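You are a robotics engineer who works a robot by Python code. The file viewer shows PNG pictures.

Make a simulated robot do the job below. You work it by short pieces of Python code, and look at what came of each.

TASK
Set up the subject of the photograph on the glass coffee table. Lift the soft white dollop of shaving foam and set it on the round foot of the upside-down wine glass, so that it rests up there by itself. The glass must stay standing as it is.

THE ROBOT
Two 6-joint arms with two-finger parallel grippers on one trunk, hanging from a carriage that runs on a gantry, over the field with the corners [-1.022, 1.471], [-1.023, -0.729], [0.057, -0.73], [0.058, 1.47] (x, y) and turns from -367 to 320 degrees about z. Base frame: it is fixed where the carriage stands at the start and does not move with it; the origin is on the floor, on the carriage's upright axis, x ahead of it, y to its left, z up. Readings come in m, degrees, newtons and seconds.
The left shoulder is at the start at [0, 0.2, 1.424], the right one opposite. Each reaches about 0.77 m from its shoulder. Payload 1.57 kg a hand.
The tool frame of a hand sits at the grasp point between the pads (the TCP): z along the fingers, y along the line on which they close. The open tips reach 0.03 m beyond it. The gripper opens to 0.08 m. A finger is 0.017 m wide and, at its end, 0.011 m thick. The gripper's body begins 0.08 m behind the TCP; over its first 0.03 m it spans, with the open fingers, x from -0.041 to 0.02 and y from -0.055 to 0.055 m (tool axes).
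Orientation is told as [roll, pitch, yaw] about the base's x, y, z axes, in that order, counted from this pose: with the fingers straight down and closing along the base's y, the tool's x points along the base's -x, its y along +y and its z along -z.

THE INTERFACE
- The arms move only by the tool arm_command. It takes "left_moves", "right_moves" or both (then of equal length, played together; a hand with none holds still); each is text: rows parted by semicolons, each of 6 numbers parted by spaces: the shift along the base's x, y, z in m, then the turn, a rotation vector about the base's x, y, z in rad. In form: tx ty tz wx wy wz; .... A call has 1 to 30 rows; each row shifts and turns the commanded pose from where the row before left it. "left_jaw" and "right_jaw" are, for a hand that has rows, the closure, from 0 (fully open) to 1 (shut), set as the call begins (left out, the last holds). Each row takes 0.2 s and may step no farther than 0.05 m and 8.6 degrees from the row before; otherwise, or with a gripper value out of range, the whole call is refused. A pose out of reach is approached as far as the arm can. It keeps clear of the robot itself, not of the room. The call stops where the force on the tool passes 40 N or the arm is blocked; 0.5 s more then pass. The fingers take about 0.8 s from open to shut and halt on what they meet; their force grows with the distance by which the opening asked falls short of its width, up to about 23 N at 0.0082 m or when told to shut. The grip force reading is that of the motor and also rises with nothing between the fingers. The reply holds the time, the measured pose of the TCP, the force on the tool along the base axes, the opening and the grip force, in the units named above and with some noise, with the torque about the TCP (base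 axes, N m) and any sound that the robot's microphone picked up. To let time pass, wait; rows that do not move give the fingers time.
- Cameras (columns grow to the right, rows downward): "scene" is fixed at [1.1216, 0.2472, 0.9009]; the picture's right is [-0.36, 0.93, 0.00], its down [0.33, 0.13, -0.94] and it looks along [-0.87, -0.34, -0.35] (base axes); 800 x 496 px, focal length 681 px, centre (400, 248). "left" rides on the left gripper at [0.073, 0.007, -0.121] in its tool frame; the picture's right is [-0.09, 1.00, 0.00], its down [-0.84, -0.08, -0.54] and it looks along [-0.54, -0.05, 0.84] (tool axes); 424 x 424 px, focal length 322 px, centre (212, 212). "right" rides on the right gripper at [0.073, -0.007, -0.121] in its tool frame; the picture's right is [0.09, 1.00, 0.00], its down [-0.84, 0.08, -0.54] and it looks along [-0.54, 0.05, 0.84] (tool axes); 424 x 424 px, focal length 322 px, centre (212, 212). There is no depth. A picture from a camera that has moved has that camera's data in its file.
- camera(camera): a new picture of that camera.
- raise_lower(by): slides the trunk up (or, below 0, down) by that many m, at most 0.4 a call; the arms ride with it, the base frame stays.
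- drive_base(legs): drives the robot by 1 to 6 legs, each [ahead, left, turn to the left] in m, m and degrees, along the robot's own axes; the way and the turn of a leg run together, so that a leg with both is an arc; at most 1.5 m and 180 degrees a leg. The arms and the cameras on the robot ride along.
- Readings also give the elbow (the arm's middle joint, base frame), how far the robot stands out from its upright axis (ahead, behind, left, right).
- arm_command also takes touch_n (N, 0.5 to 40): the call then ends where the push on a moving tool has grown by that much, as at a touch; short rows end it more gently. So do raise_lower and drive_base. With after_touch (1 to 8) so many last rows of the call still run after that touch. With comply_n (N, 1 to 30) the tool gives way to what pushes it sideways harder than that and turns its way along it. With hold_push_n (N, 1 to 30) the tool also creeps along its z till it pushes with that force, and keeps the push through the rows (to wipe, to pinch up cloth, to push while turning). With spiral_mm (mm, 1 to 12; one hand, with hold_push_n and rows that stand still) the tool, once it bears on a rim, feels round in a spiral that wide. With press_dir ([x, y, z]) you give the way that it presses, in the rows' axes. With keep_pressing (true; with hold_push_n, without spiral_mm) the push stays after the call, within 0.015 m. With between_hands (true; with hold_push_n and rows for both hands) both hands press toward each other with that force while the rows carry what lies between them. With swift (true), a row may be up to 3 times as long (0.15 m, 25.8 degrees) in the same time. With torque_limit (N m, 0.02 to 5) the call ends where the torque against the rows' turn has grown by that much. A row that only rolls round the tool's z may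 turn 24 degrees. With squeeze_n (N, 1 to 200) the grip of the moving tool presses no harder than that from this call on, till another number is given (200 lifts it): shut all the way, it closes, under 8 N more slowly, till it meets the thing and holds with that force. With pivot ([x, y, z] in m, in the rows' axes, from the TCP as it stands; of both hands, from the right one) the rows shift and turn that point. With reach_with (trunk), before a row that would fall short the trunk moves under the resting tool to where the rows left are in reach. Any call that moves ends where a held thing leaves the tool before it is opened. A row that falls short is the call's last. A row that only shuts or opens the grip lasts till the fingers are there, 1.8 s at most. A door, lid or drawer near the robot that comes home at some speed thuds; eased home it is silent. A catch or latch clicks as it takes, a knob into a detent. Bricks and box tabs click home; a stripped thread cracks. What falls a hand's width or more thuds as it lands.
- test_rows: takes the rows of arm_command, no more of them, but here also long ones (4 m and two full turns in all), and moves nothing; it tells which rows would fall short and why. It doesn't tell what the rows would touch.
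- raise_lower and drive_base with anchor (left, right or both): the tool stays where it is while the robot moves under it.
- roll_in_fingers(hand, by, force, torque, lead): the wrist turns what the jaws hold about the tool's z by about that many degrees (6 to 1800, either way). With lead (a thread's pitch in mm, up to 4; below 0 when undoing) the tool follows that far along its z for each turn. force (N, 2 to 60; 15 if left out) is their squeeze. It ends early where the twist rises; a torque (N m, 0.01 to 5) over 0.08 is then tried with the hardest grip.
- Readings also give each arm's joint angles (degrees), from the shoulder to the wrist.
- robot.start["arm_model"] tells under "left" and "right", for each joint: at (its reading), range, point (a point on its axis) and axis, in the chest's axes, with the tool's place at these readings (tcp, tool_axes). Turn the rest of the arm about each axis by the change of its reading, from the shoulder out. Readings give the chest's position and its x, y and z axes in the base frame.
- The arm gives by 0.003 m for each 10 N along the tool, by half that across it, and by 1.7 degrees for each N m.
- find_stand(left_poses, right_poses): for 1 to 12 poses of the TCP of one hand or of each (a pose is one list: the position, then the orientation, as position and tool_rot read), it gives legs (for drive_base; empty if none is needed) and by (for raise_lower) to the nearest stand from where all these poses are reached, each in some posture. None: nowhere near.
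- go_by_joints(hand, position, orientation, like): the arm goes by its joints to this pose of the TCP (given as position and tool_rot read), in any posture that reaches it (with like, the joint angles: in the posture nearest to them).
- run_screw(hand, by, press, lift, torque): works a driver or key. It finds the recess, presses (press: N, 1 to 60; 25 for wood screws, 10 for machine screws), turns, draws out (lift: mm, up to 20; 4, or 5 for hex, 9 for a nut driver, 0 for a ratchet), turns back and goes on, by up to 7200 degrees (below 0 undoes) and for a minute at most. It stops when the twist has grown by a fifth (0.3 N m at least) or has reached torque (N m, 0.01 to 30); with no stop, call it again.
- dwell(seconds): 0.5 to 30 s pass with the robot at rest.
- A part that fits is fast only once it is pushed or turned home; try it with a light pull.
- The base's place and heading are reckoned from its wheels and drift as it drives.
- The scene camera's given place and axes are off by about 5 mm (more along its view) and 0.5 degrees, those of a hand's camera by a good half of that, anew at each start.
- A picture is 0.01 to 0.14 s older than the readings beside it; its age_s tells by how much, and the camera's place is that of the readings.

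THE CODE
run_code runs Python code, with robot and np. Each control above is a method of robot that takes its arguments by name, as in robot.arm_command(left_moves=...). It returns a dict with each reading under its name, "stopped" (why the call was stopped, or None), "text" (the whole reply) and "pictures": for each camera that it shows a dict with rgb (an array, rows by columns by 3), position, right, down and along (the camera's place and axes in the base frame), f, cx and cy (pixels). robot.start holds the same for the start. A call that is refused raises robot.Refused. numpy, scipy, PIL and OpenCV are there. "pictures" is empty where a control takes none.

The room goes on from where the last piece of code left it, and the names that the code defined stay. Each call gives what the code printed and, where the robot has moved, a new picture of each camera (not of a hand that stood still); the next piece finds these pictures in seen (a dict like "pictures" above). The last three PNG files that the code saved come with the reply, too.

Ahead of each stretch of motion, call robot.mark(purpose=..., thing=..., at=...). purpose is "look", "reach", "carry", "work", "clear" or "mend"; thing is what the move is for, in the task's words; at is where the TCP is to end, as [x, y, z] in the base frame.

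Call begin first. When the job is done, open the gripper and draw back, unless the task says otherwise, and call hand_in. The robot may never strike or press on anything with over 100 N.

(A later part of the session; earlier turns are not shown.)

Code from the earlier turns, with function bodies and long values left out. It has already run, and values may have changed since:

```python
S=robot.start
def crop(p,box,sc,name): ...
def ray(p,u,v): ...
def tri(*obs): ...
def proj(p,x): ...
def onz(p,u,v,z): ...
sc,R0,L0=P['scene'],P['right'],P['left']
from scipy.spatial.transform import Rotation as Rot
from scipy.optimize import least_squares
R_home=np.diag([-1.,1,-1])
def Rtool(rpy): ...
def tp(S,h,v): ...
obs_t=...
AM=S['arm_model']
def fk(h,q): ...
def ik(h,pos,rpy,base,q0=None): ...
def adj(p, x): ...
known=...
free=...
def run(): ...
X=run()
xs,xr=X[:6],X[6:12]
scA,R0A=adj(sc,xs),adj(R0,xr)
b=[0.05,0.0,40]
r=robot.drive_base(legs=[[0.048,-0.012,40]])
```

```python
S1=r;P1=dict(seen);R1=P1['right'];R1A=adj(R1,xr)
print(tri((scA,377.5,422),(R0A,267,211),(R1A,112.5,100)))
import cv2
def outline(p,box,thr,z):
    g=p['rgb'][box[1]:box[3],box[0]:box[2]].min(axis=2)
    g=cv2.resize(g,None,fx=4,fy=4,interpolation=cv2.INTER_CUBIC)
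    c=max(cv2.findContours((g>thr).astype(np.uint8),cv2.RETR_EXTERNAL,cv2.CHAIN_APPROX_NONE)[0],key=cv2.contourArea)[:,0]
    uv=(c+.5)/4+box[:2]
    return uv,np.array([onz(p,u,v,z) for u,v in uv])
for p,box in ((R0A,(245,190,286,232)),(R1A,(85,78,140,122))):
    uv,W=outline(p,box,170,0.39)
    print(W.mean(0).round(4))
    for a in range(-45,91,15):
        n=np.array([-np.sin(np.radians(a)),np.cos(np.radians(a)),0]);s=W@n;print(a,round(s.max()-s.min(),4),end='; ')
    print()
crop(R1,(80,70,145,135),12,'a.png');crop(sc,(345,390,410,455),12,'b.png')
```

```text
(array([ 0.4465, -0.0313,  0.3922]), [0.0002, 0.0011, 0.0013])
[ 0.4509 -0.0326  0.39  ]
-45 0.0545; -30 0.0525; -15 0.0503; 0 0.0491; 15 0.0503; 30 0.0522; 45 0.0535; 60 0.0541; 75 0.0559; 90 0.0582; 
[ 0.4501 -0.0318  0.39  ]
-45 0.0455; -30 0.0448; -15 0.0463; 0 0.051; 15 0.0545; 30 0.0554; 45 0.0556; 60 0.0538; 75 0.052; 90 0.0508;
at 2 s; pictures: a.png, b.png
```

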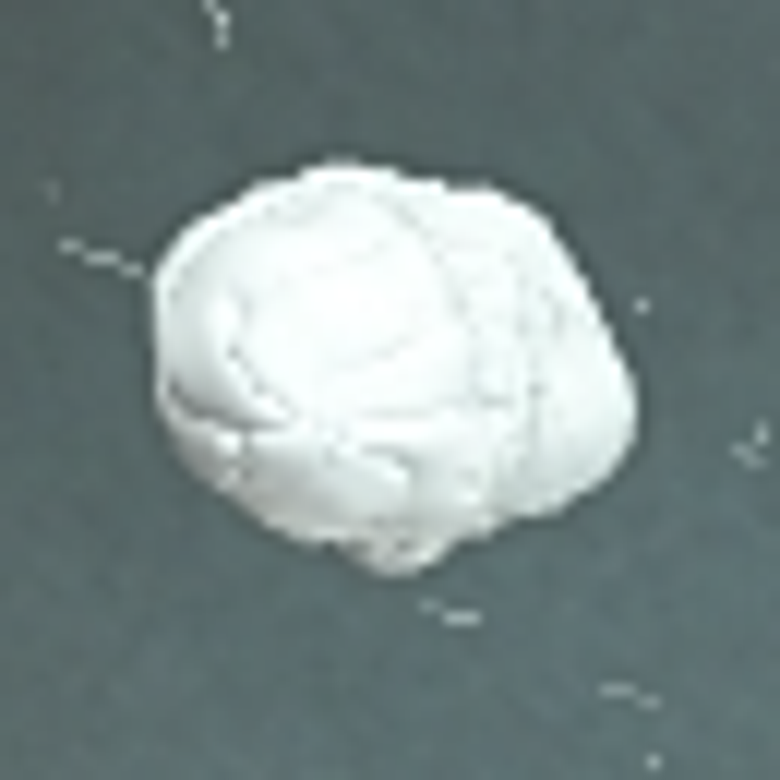

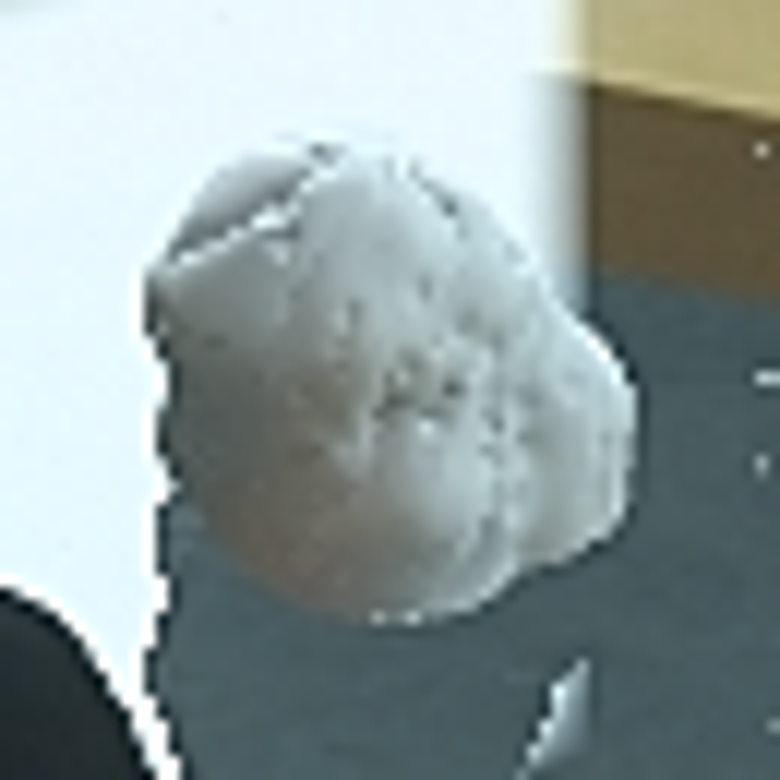

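```python
b=[0.0485,0.005,39.3]
for yaw in (-25,):
  q=np.array([0,0,60,-50,-40,90.])
  for z,pos,yw in ((1.424,[0.41,-0.015,0.80],yaw),(1.084,[0.41,-0.015,0.46],yaw),(1.084,[0.44,-0.03,0.405],yaw),(1.19,[0.44,-0.03,0.52],yaw),(1.19,[0.48,-0.05,0.60],yaw*.7),(1.19,[0.55,-0.08,0.625],yaw*.4),(1.19,[0.63,-0.114,0.625],0),(1.19,[0.63,-0.114,0.59],0),(1.19,[0.63,-0.114,0.59],yaw),(1.19,[0.55,-0.08,0.625],yaw)):
    r=ik('right',pos,[0,-30,yw],[b[0],b[1],z,b[2]],q);print(z,pos,yw,r)
def rows_to(p0,R0_,p1,R1_,n,ease=True):
    t=np.linspace(0,1,n+1);s=(1-np.cos(np.pi*t))/2 if ease else t
    ds=np.diff(s);w=Rot.from_matrix(R1_@R0_.T).as_rotvec();d=np.array(p1)-np.array(p0)
    return [np.r_[d*k,w*k] for k in ds]
def txt(rows): return '; '.join(' '.join('%.5f'%v for v in r) for r in rows)
rows=rows_to(S1['right_position'],Rtool(S1['right_tool_rot']),[0.408,-0.014,0.80],Rtool([0,-30,-25]),14)
print(max(np.degrees(np.linalg.norm(r[3:])) for r in rows))
print(robot.test_rows(right_moves=txt(rows))['text'])
```

```text
1.424 [0.41, -0.015, 0.8] -25 (array([-12.,  -4.,  66., -34., -55.,  93.]), 21.3)
1.084 [0.41, -0.015, 0.46] -25 (array([-12.,  -4.,  66., -34., -55.,  93.]), 21.3)
1.084 [0.44, -0.03, 0.405] -25 (array([ -6.,  13.,  30., -46., -41., 105.]), 0.0)
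1.19 [0.44, -0.03, 0.52] -25 (array([ -6.,   9.,  40., -41., -46.,  99.]), 0.0)
1.19 [0.48, -0.05, 0.6] -17.5 (array([  6.,  -4.,  77., -27., -55.,  62.]), 8.4)
1.19 [0.55, -0.08, 0.625] -10.0 (array([ 21.,   3.,  77., -17., -55.,  35.]), 0.6)
1.19 [0.63, -0.114, 0.625] 0 (array([ 33.,  18.,  57.,  -4., -45.,   8.]), 0.0)
1.19 [0.63, -0.114, 0.59] 0 (array([ 33.,  24.,  37.,  -6., -31.,  10.]), 0.0)
1.19 [0.63, -0.114, 0.59] -25 (array([ 26.,  35.,  14., -37., -31.,  67.]), 1.4)
1.19 [0.55, -0.08, 0.625] -25 (array([ 17.,   6.,  71., -26., -55.,  57.]), 14.8)
7.825324739070608
right hand would fall short: row 5, 8, 10, 12 (row 5: joint 5 at its end (1 is at the shoulder); short by 0.012 m and 7.0 degrees; another posture of the arm reaches the last pose; with reach_with the robot looks for a place from which the rows are in reach)
at 2 s; pictures: scene
```

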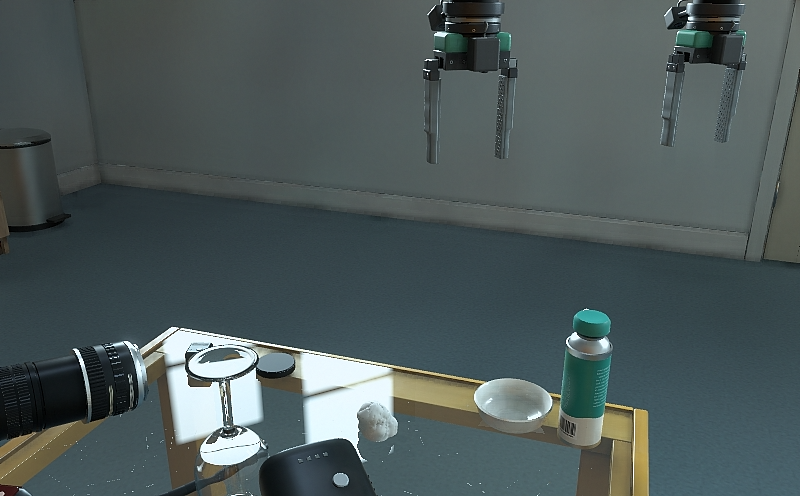

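```python
for tilt,yaw,z in ((30,-20,0.76),(35,-20,0.775),(35,-25,0.775),(35,-20,0.79)):
    tgt=[0.438,-0.028,z]
    rows=rows_to(S1['right_position'],Rtool(S1['right_tool_rot']),tgt,Rtool([0,-tilt,yaw]),14)
    print(tilt,yaw,z,ik('right',tgt,[0,-tilt,yaw],[b[0],b[1],1.4245,b[2]],q),robot.test_rows(right_moves=txt(rows))['text'])
```

```text
30 -20 0.76 (array([ -6.,   5.,  47., -39., -46.,  92.]), 0.0) every row is in reach
35 -20 0.775 (array([-10.,   2.,  52., -44., -50.,  97.]), 0.0) every row is in reach
35 -25 0.775 (array([-11.,   5.,  49., -44., -53., 102.]), 0.0) every row is in reach
35 -20 0.79 (array([-10.,  -0.,  60., -42., -54.,  93.]), 0.0) every row is in reach
at 2 s; pictures: scene
```

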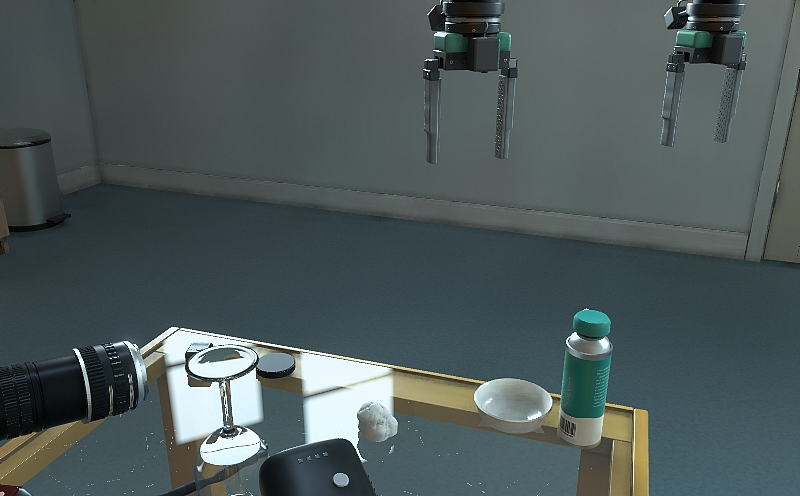

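```python
Rg=Rtool([0,-30,-20])
rows=rows_to(S1['right_position'],Rtool(S1['right_tool_rot']),[0.439,-0.028,0.765],Rg,13)
robot.mark(purpose='reach',thing='dollop of shaving foam',at=[0.44,-0.029,0.408])
S2=robot.arm_command(right_moves=txt(rows),right_jaw=0)
print(S2['text'])
```

```text
t: 5.3
left_position: [0.0983, 0.3044, 0.7373]
left_tool_rot: [-0.1, -0.1, 39.3]
left_ft_force: [0.4, -0.3, -0.5]
left_wrist_torque: [0.02, 0.0, 0.01]
left_gripper_width: 0.08
left_grasp_force: 0.0
left_joint angles: [0.0, 4.2, 0.0, 50.9, 0.0, -55.0, 0.0]
left_elbow: [-0.0361, 0.1921, 1.1231]
right_position: [0.4402, -0.0278, 0.7653]
right_tool_rot: [0.0, -30.2, -20.0]
right_ft_force: [0.7, -0.1, -0.8]
right_wrist_torque: [-0.03, -0.05, 0.01]
right_gripper_width: 0.0798
right_grasp_force: 0.0
right_joint angles: [-6.1, 3.7, 0.0, 50.9, -38.1, -47.8, 89.9]
right_elbow: [0.2108, -0.1113, 1.1251]
right joints allow a turn about the tool's z of: [80.0, -260.0]
trunk travel left (down, up): [-0.583, 0.053]
robot x, y, heading: [0.0478, 0.0057, 39.3]
stands out: [0.336, 0.094, 0.263, 0.318]
chest position: [0.0492, 0.0043, 1.4257]
chest axes: [[0.773, 0.6345, 0.0], [-0.6345, 0.773, 0.0], [0.0, 0.0, 1.0]]
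at 5 s; pictures: scene, right
```

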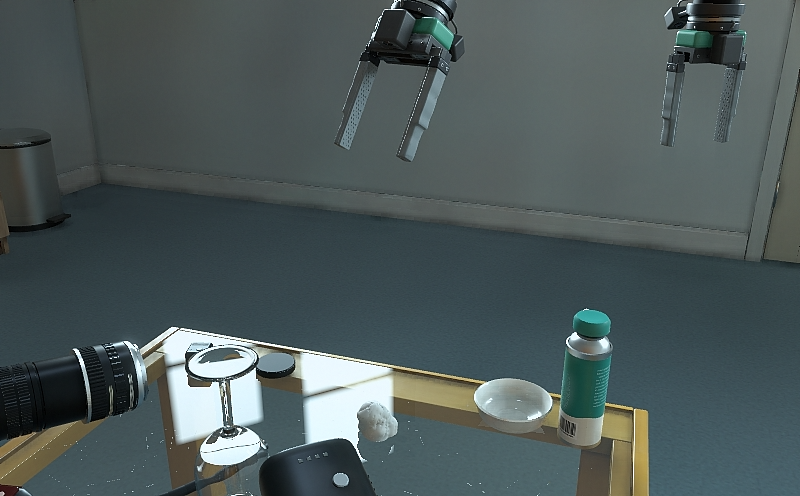

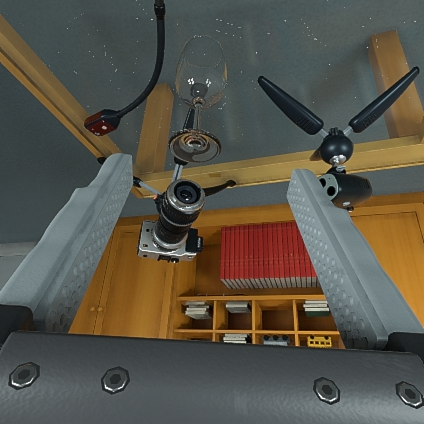

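```python
P2=dict(seen);R2=P2['right'];R2A=adj(R2,xr)
crop(R2,(150,110,240,220),10,'a.png');crop(R2,(160,25,240,120),10,'b.png');crop(sc,(175,335,270,395),12,'c.png')
print(proj(R2A,[0.6376,-0.114,0.565]),proj(R2A,[0.6366,-0.1138,0.4837]),proj(R2A,[0.6376,-0.114,0.375]))
print('foot',tri((scA,222,362.5),(R2A,195,147)))
print('lens',tri((scA,137,375),(R2A,186,192)))
print('light',tri((scA,300,470),(R2A,330,187)))
```

```text
[194.08317771 148.1423257 ] [198.20193522 102.03695749] [202.92361949  52.1297533 ]
foot (array([ 0.6375, -0.1134,  0.564 ]), [0.0008, 0.0008])
lens (array([ 0.7114, -0.1495,  0.5843]), [0.0002, 0.0002])
light (array([0.7621, 0.0499, 0.5732]), [0.0099, 0.0099])
at 5 s; pictures: a.png, b.png, c.png
```

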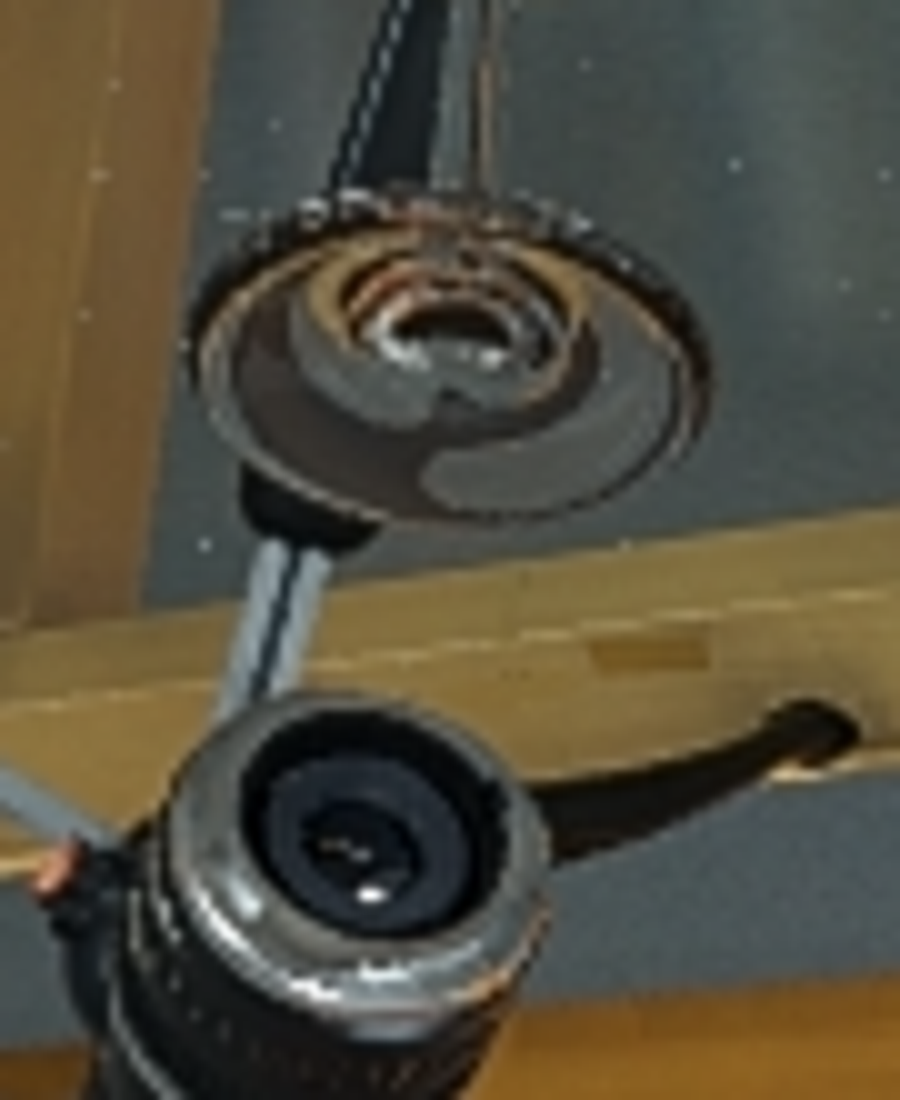

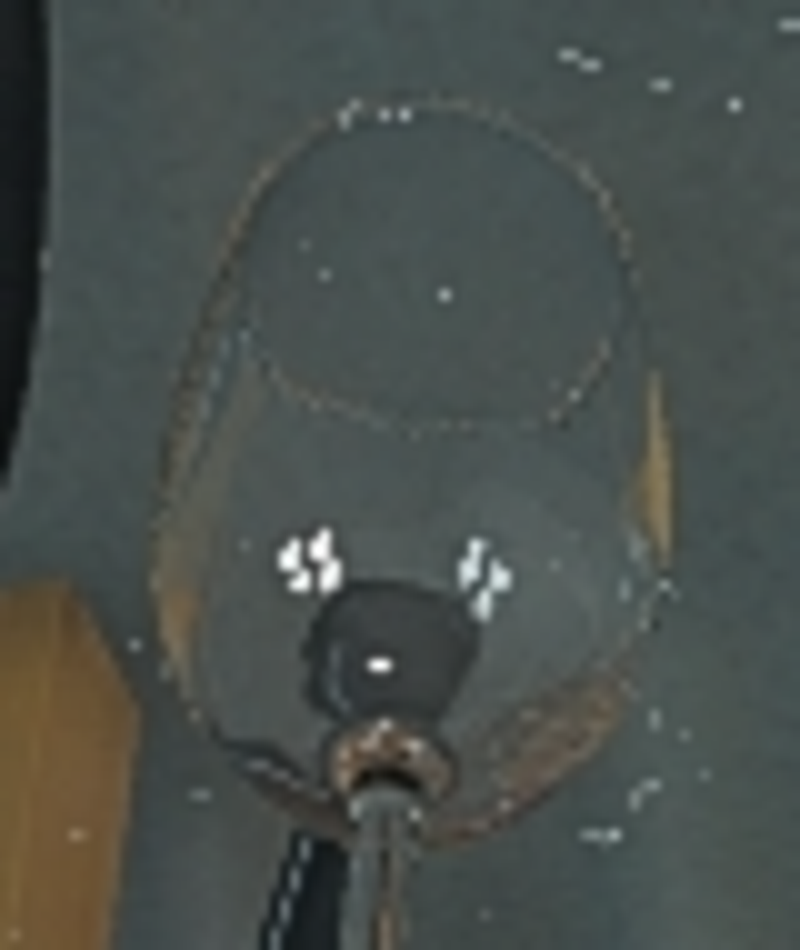

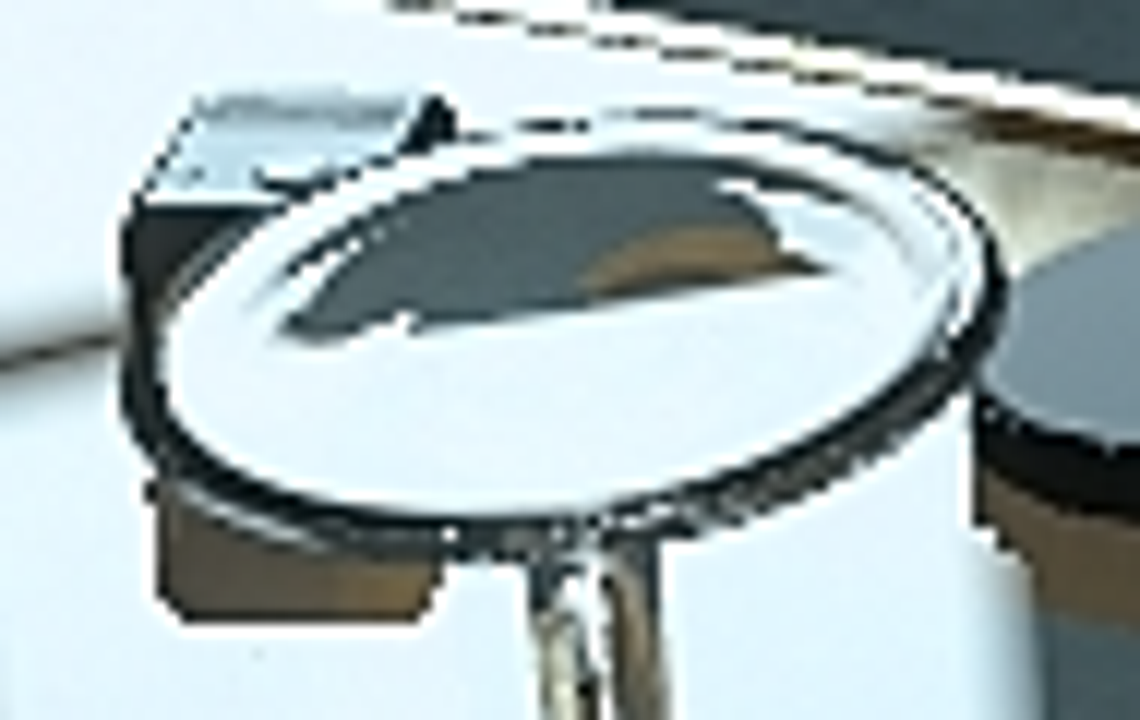

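```python
robot.mark(purpose='reach',thing='dollop of shaving foam',at=[0.44,-0.029,0.408])
S3=robot.raise_lower(by=-0.315)
print(S3['text'])
```

```text
t: 9.5
left_position: [0.1, 0.3054, 0.4241]
left_tool_rot: [-0.1, -0.1, 39.3]
left_ft_force: [0.3, -0.3, -0.7]
left_wrist_torque: [0.01, 0.0, -0.01]
left_gripper_width: 0.08
left_grasp_force: 0.1
left_joint angles: [0.0, 4.1, 0.0, 51.4, 0.0, -55.4, 0.0]
left_elbow: [-0.0368, 0.196, 0.8064]
right_position: [0.4388, -0.0275, 0.4519]
right_tool_rot: [0.0, -30.2, -20.0]
right_ft_force: [0.6, -0.2, 0.2]
right_wrist_torque: [-0.02, 0.0, -0.02]
right_gripper_width: 0.0798
right_grasp_force: 0.0
right_joint angles: [-6.1, 3.5, 0.0, 51.3, -38.0, -48.0, 89.6]
right_elbow: [0.2086, -0.112, 0.8101]
trunk travel left (down, up): [-0.268, 0.368]
robot x, y, heading: [0.0478, 0.0057, 39.3]
stands out: [0.337, 0.094, 0.263, 0.318]
chest position: [0.0487, 0.005, 1.1081]
chest axes: [[0.773, 0.6345, 0.0001], [-0.6345, 0.773, 0.0], [-0.0001, -0.0001, 1.0]]
at 9 s; pictures: scene, right, left
```

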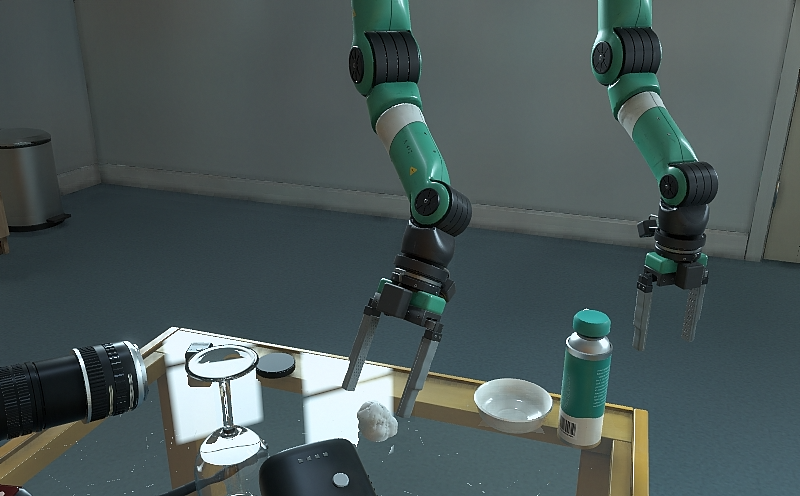

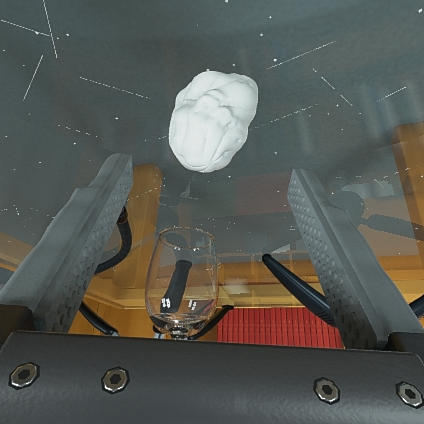

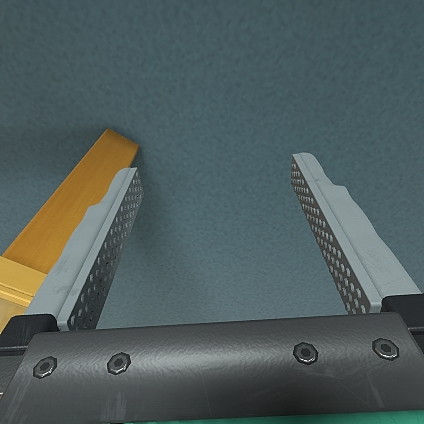

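```python
P3=dict(seen);R3=P3['right'];R3A=adj(R3,xr)
uv0,_=outline(R0A,(245,190,286,232),170,.39);uv1,_=outline(R1A,(85,78,140,122),170,.39);uv3,_=outline(R3A,(155,55,272,185),135,.39)
uvs=np.array([(147,280),(190,210),(250,160),(320,140),(400,160),(470,200),(550,300),(620,355),(638,420),(628,510),(590,550),(520,580),(480,610),(400,625),(300,612),(220,560),(170,490),(160,400)])/12+(345,390)
from matplotlib.path import Path
```

```text
Traceback (most recent call last):
  File "code13", line 4, in <module>
    from matplotlib.path import Path
ModuleNotFoundError: No module named 'matplotlib'
at 9 s; pictures: none, as the robot has not moved
```

```python
fw=np.array([np.cos(np.radians(-20)),np.sin(np.radians(-20)),0]);sd=np.array([-fw[1],fw[0],0]);up=np.array([0,0,1.])
c0=np.array([0.4388,-0.0275,0])
a,s,z=np.meshgrid(np.arange(-.03,.05,.001),np.arange(-.04,.04,.001),np.arange(.365,.43,.001),indexing='ij')
G=c0+a.reshape(-1,1)*fw+s.reshape(-1,1)*sd+z.reshape(-1,1)*up
def projN(p,X):
    r=X-p['position'];z=r@p['along'];return np.c_[p['cx']+p['f']*(r@p['right'])/z,p['cy']+p['f']*(r@p['down'])/z]
ins=np.ones(len(G),bool)
for p,uv in ((R0A,uv0),(R1A,uv1),(R3A,uv3),(scA,uvs)):
    m=np.zeros((2000,3200),np.uint8);cv2.fillPoly(m,[(uv*4).astype(np.int32)],1)
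    q_=np.clip((projN(p,G)*4).astype(int),0,1999);ins&=m[q_[:,1],q_[:,0]]>0
H=ins.reshape(a.shape)
for k in range(0,65,3):
    h=H[:,:,k]
    if h.any(): print(round(z[0,0,k],3),'fw',a[:,:,k][h].min().round(3),a[:,:,k][h].max().round(3),'side',s[:,:,k][h].min().round(3),s[:,:,k][h].max().round(3),h.sum())
print('centroid',G[ins].mean(0).round(4),a[H].mean(),s[H].mean())
print('rim',tri((R0A,209.5,281),(R2A,203.5,51.3),(R3A,187,238)))
print('scratch',tri((R0A,208,187.7),(R3A,265,68.5)),tri((R0A,226.7,178.7),(R3A,335,41)))
for v in ([-0.0085,-0.04,0.03],[-0.0085,0.04,0.03],[0.0085,-0.04,0.03],[0.0085,0.051,0.03]): print(proj(scA,tp(S3,'right',v)))
crop(R3,(140,40,290,190),6,'a.png');crop(P3['scene'],(330,350,440,460),9,'b.png');crop(R3,(130,210,250,345),7,'c.png')
```

```text
0.365 fw 0.001 0.016 side -0.016 0.007 220
0.368 fw -0.001 0.019 side -0.018 0.01 401
0.371 fw -0.004 0.022 side -0.02 0.013 638
0.374 fw -0.006 0.025 side -0.02 0.017 900
0.377 fw -0.009 0.028 side -0.021 0.019 1186
0.38 fw -0.011 0.031 side -0.021 0.022 1466
0.383 fw -0.013 0.034 side -0.022 0.023 1654
0.386 fw -0.014 0.035 side -0.022 0.022 1684
0.389 fw -0.015 0.035 side -0.022 0.021 1694
0.392 fw -0.016 0.034 side -0.022 0.021 1636
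0.395 fw -0.016 0.033 side -0.022 0.02 1533
0.398 fw -0.015 0.032 side -0.022 0.019 1405
0.401 fw -0.013 0.03 side -0.022 0.018 1260
0.404 fw -0.01 0.028 side -0.022 0.016 1107
0.407 fw -0.006 0.027 side -0.021 0.015 947
0.41 fw -0.003 0.025 side -0.021 0.013 756
0.413 fw 0.0 0.024 side -0.019 0.011 544
0.416 fw 0.004 0.024 side -0.016 0.009 343
0.419 fw 0.007 0.02 side -0.013 0.006 180
0.422 fw 0.01 0.017 side -0.008 0.004 50
centroid [ 0.4472 -0.0319  0.3911] 0.009412447113416168 -0.0013069469086938407
rim (array([ 0.6361, -0.1125,  0.3772]), [0.0013, 0.001, 0.0015])
scratch (array([ 0.5533, -0.0702,  0.1871]), [0.0641, 0.0641]) (array([ 0.2554, -0.0708,  0.6311]), [0.0632, 0.0632])
[347.15107532 389.66300809]
[394.81117933 413.4892728 ]
[355.3933569  390.69164246]
[409.71868329 417.64100434]
at 9 s; pictures: a.png, b.png, c.png
```

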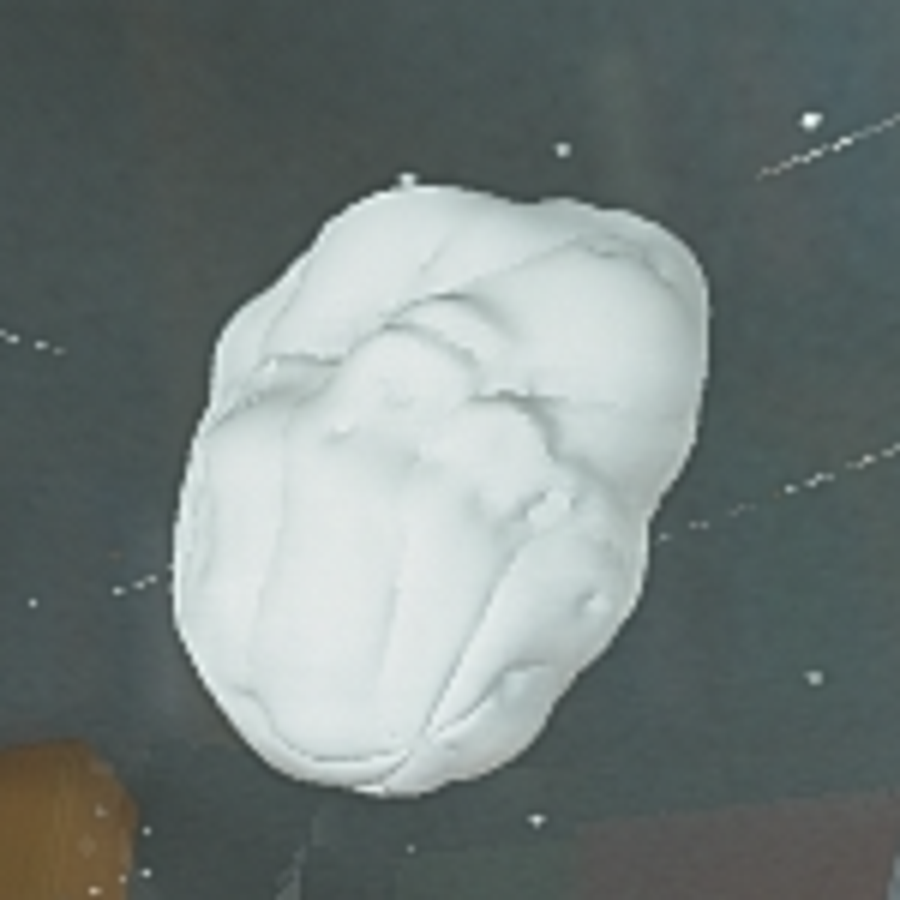

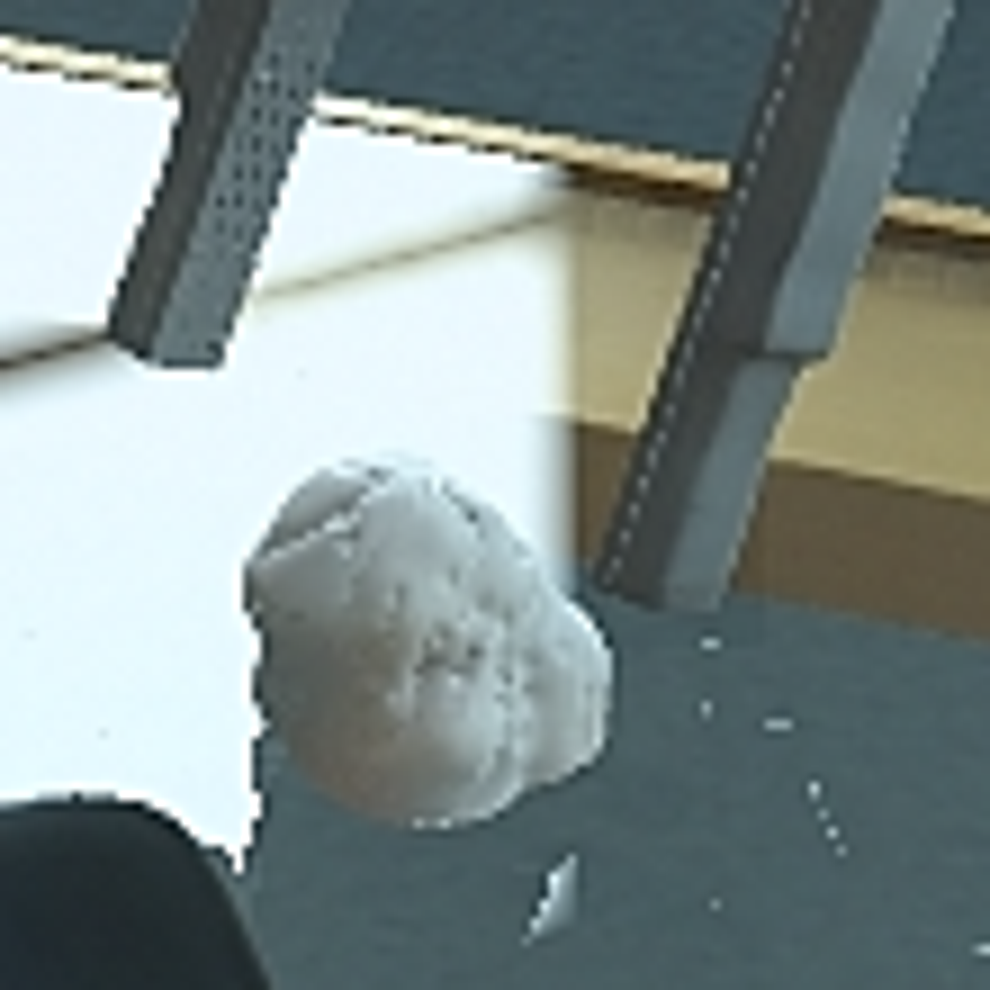

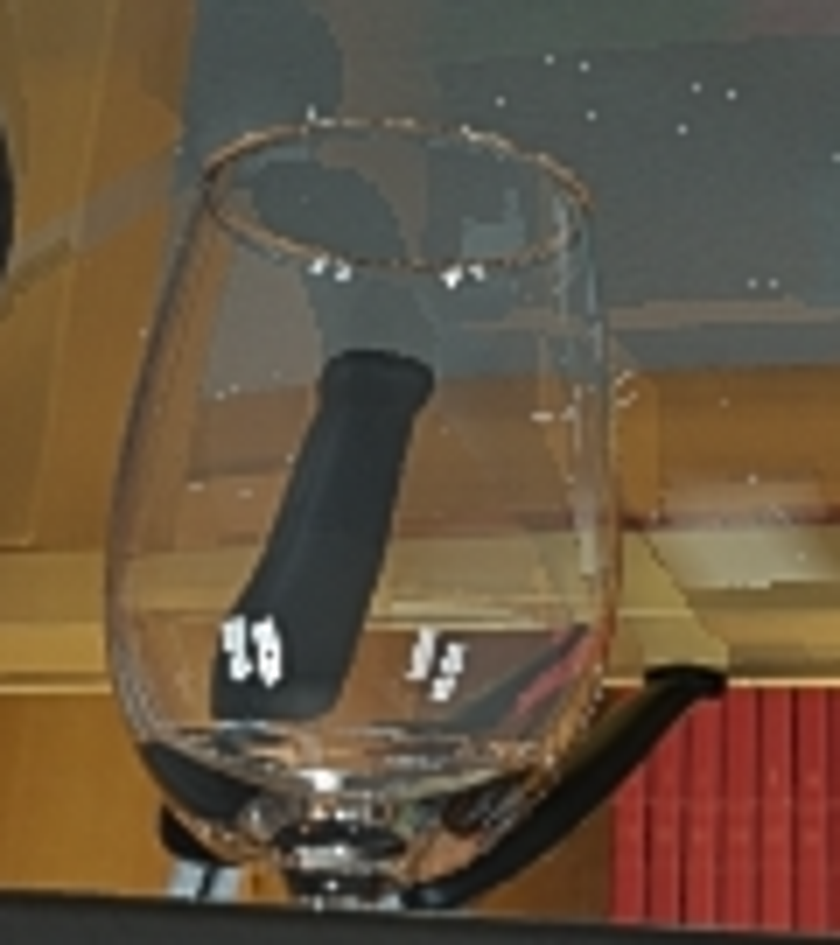

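```python
tgt=np.array([0.4388,-0.0275,0.409])-0.002*fw-0.0005*sd
print(ik('right',tgt,[0,-30,-20],[0.0487,0.005,1.1081,39.3],q))
rows=rows_to(S3['right_position'],Rg,tgt,Rg,8)
t_=robot.test_rows(right_moves=txt(rows))['text'];print(t_)
sol=ik('right',tgt,[0,-30,-20],[0.0487,0.005,1.1081,39.3],q)
robot.mark(purpose='reach',thing='dollop of shaving foam',at=tgt.tolist())
if 'every row' in t_ and sol[0][2]>25:
    S4=robot.arm_command(right_moves=txt(rows),touch_n=4)
else:
    S4=robot.raise_lower(by=-0.043,touch_n=4)
print(S4['text'])
```

```text
(array([ -6.,  18.,  14., -58., -31., 115.]), 8.4)
right hand would fall short: row 6, 7 (row 6: the arm is stretched; short by 0.007 m and 0.0 degrees; the last pose is in reach with the trunk moved by -0.1 m; with reach_with the robot looks for a place from which the rows are in reach)
t: 12.8
left_position: [0.0993, 0.3051, 0.3816]
left_tool_rot: [-0.1, -0.1, 39.3]
left_ft_force: [-0.3, 0.7, -0.6]
left_wrist_torque: [0.0, -0.02, 0.0]
left_gripper_width: 0.08
left_grasp_force: 0.0
left_joint angles: [0.1, 3.8, 0.0, 52.1, 0.0, -55.8, -0.1]
left_elbow: [-0.0373, 0.1938, 0.7653]
right_position: [0.4385, -0.0276, 0.4094]
right_tool_rot: [0.0, -30.2, -20.0]
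right_ft_force: [-0.9, 0.0, 0.4]
right_wrist_torque: [0.0, 0.0, -0.03]
right_gripper_width: 0.0798
right_grasp_force: 0.0
right_joint angles: [-6.1, 3.2, 0.0, 52.2, -37.6, -48.5, 89.2]
right_elbow: [0.2086, -0.1122, 0.7675]
trunk travel left (down, up): [-0.228, 0.408]
robot x, y, heading: [0.0478, 0.0057, 39.3]
stands out: [0.336, 0.094, 0.263, 0.318]
chest position: [0.0478, 0.0052, 1.0653]
chest axes: [[0.7729, 0.6345, 0.0], [-0.6345, 0.7729, 0.0], [0.0, 0.0, 1.0]]
stopped: the force on the tool changed by as much as was asked; the commanded pose is now the measured one
at 13 s; pictures: scene, right, left
```

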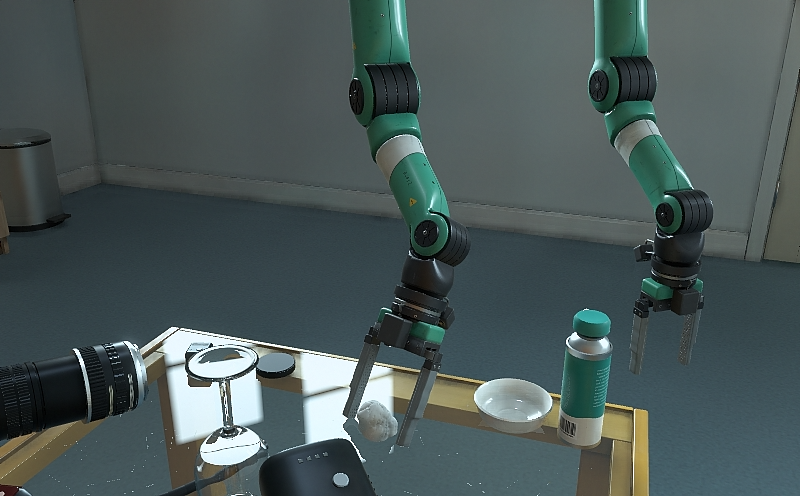

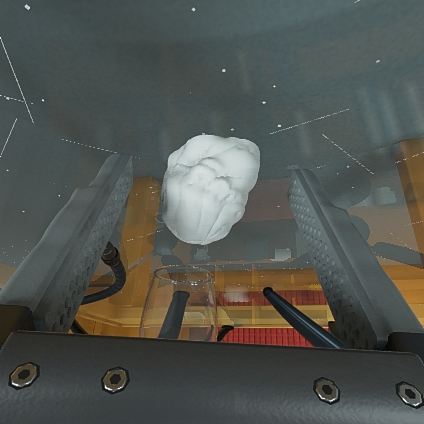

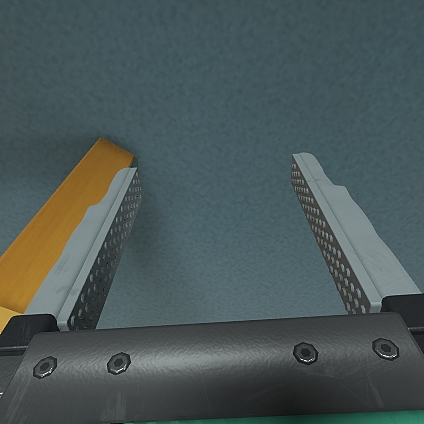

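```python
P4=dict(seen);R4=P4['right'];R4A=adj(R4,xr)
for a_,b_ in (((265,68.5),(269,133.5)),((335,41),(351,109)),((79,77),(61,139)),((275,60),(281,126))):
    print(tri((R3A,*a_),(R4A,*b_)))
print(tp(S4,'right',[0.0085,0.04,0.03]))
crop(R4,(80,115,340,260),4.5,'a.png');crop(P4['scene'],(325,375,435,485),9,'b.png')
```

```text
(array([0.4317, 0.0006, 0.3811]), [0.0008, 0.0008])
(array([0.423 , 0.0322, 0.3825]), [0.0009, 0.0009])
(array([ 0.418 , -0.0954,  0.3782]), [0.0009, 0.0009])
(array([0.4276, 0.0059, 0.3815]), [0.0009, 0.0009])
[0.45945803 0.00733901 0.37919609]
at 13 s; pictures: a.png, b.png
```

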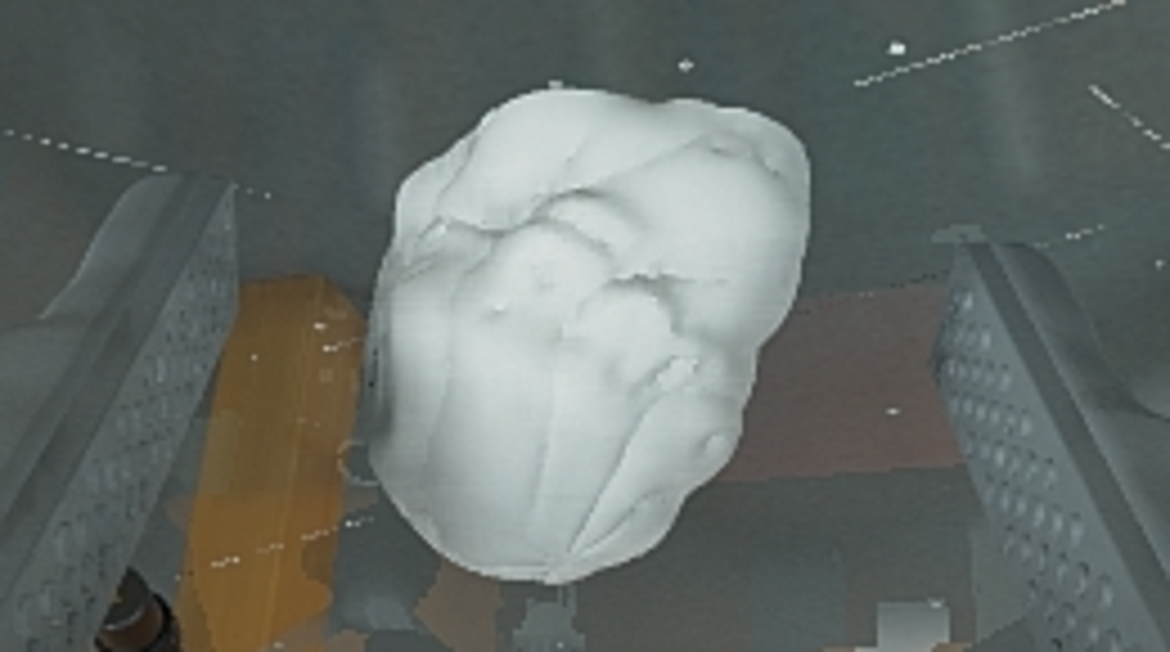

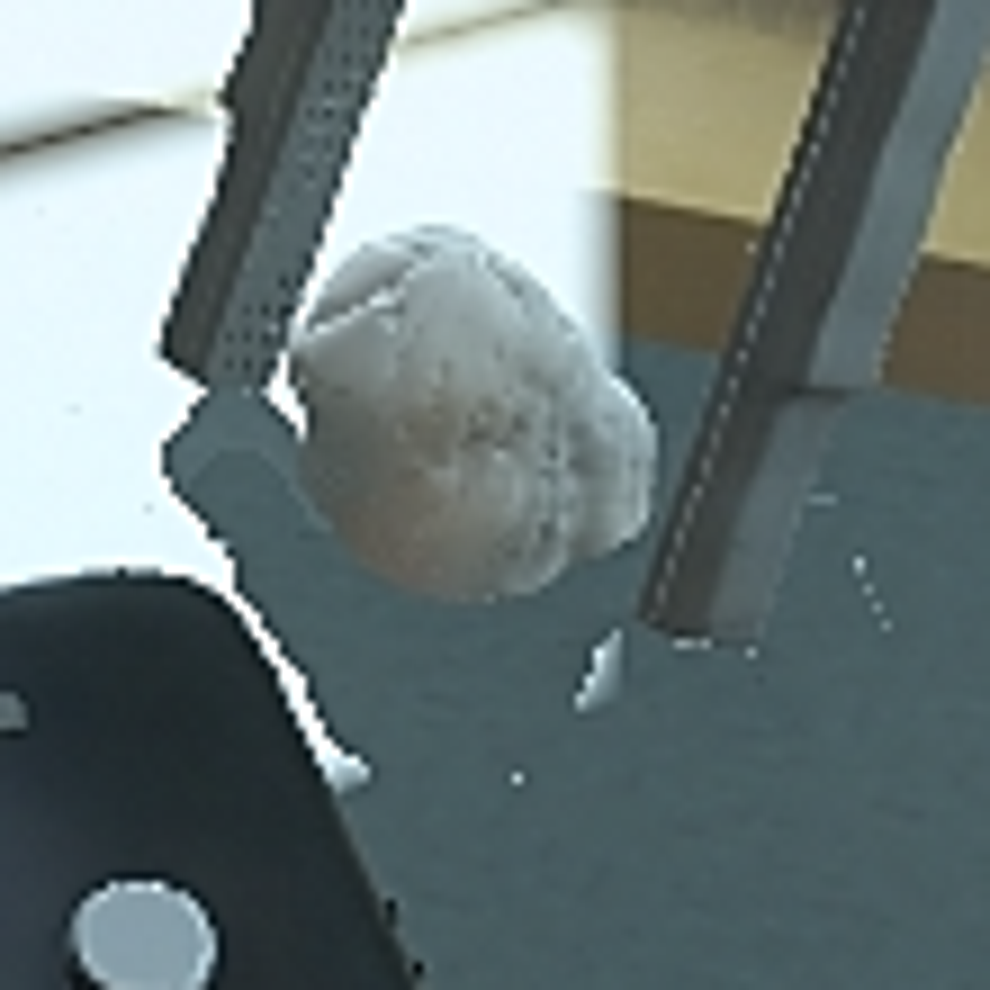

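```python
d=-0.002*fw-0.0005*sd+0.002*up
robot.mark(purpose='reach',thing='dollop of shaving foam',at=(np.array(S4['right_position'])+d).tolist())
rows=[np.r_[d,0,0,0]]+[np.zeros(6)]*7
S5=robot.arm_command(right_moves=txt(rows),right_jaw=0.54,squeeze_n=1.5)
print(S5['text'])
```

```text
t: 14.9
left_position: [0.0993, 0.3049, 0.3815]
left_tool_rot: [-0.1, -0.1, 39.3]
left_ft_force: [0.1, 0.1, 0.0]
left_mean force: [-0.03, 0.01, 0.02]
left_wrist_torque: [0.01, 0.0, -0.03]
left_gripper_width: 0.08
left_grasp_force: 0.1
left_joint angles: [0.1, 3.8, 0.0, 52.1, 0.0, -55.8, -0.1]
left_elbow: [-0.0373, 0.1938, 0.7653]
right_position: [0.4361, -0.0274, 0.4127]
right_tool_rot: [0.0, -30.0, -19.9]
right_ft_force: [0.3, -0.6, 0.4]
right_mean force: [-0.01, -0.1, 0.12]
right_wrist_torque: [0.01, 0.0, 0.03]
right_gripper_width: 0.05
right_grasp_force: 0.2
right_joint angles: [-6.6, 2.4, 0.0, 54.1, -37.0, -49.6, 88.7]
right_elbow: [0.2064, -0.116, 0.7619]
right joints allow a turn about the tool's z of: [80.0, -260.0]
trunk travel left (down, up): [-0.228, 0.408]
robot x, y, heading: [0.0478, 0.0057, 39.3]
stands out: [0.322, 0.094, 0.263, 0.308]
chest position: [0.0478, 0.0052, 1.0653]
chest axes: [[0.773, 0.6345, 0.0], [-0.6345, 0.773, 0.0], [0.0, 0.0, 1.0]]
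at 15 s; pictures: scene, right
```

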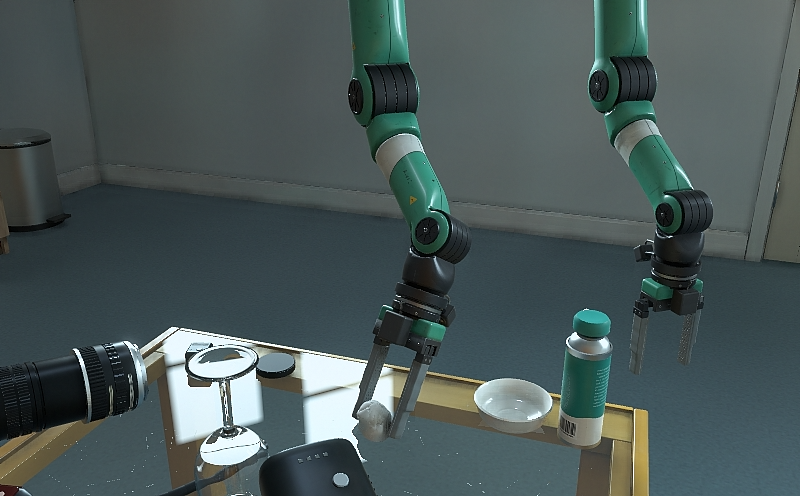

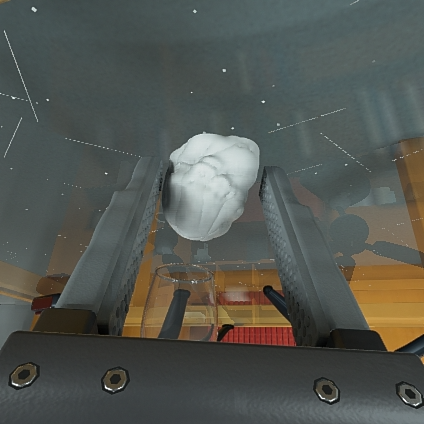

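```python
S6=robot.dwell(seconds=1.0)
print(S6['text'])
R6=robot.camera(camera='right')['pictures']['right'];s6=robot.camera(camera='scene')['pictures']['scene']
crop(R6,(80,115,340,260),4.5,'a.png');crop(s6,(325,375,435,485),9,'b.png')
```

```text
t: 16.2
left_position: [0.0993, 0.3049, 0.3814]
left_tool_rot: [-0.1, -0.1, 39.3]
left_ft_force: [-0.2, 0.6, 0.0]
left_mean force: [-0.12, 0.06, -0.06]
left_wrist_torque: [0.0, 0.02, 0.01]
left_gripper_width: 0.08
left_grasp_force: 0.0
left_joint angles: [0.1, 3.8, 0.0, 52.0, 0.0, -55.8, -0.1]
left_elbow: [-0.0373, 0.1938, 0.7653]
right_position: [0.436, -0.0274, 0.4127]
right_tool_rot: [0.0, -30.0, -19.9]
right_ft_force: [0.1, 0.9, -0.6]
right_mean force: [-0.15, -0.23, 0.12]
right_wrist_torque: [0.01, -0.03, -0.02]
right_gripper_width: 0.0354
right_grasp_force: 0.4
right_joint angles: [-6.6, 2.4, 0.0, 54.1, -37.0, -49.6, 88.7]
right_elbow: [0.2064, -0.116, 0.7619]
trunk travel left (down, up): [-0.228, 0.408]
robot x, y, heading: [0.0478, 0.0057, 39.3]
stands out: [0.316, 0.094, 0.263, 0.304]
chest position: [0.0478, 0.0052, 1.0653]
chest axes: [[0.773, 0.6345, 0.0], [-0.6345, 0.773, 0.0], [0.0, 0.0, 1.0]]
at 16 s; pictures: scene, right, a.png, b.png
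```

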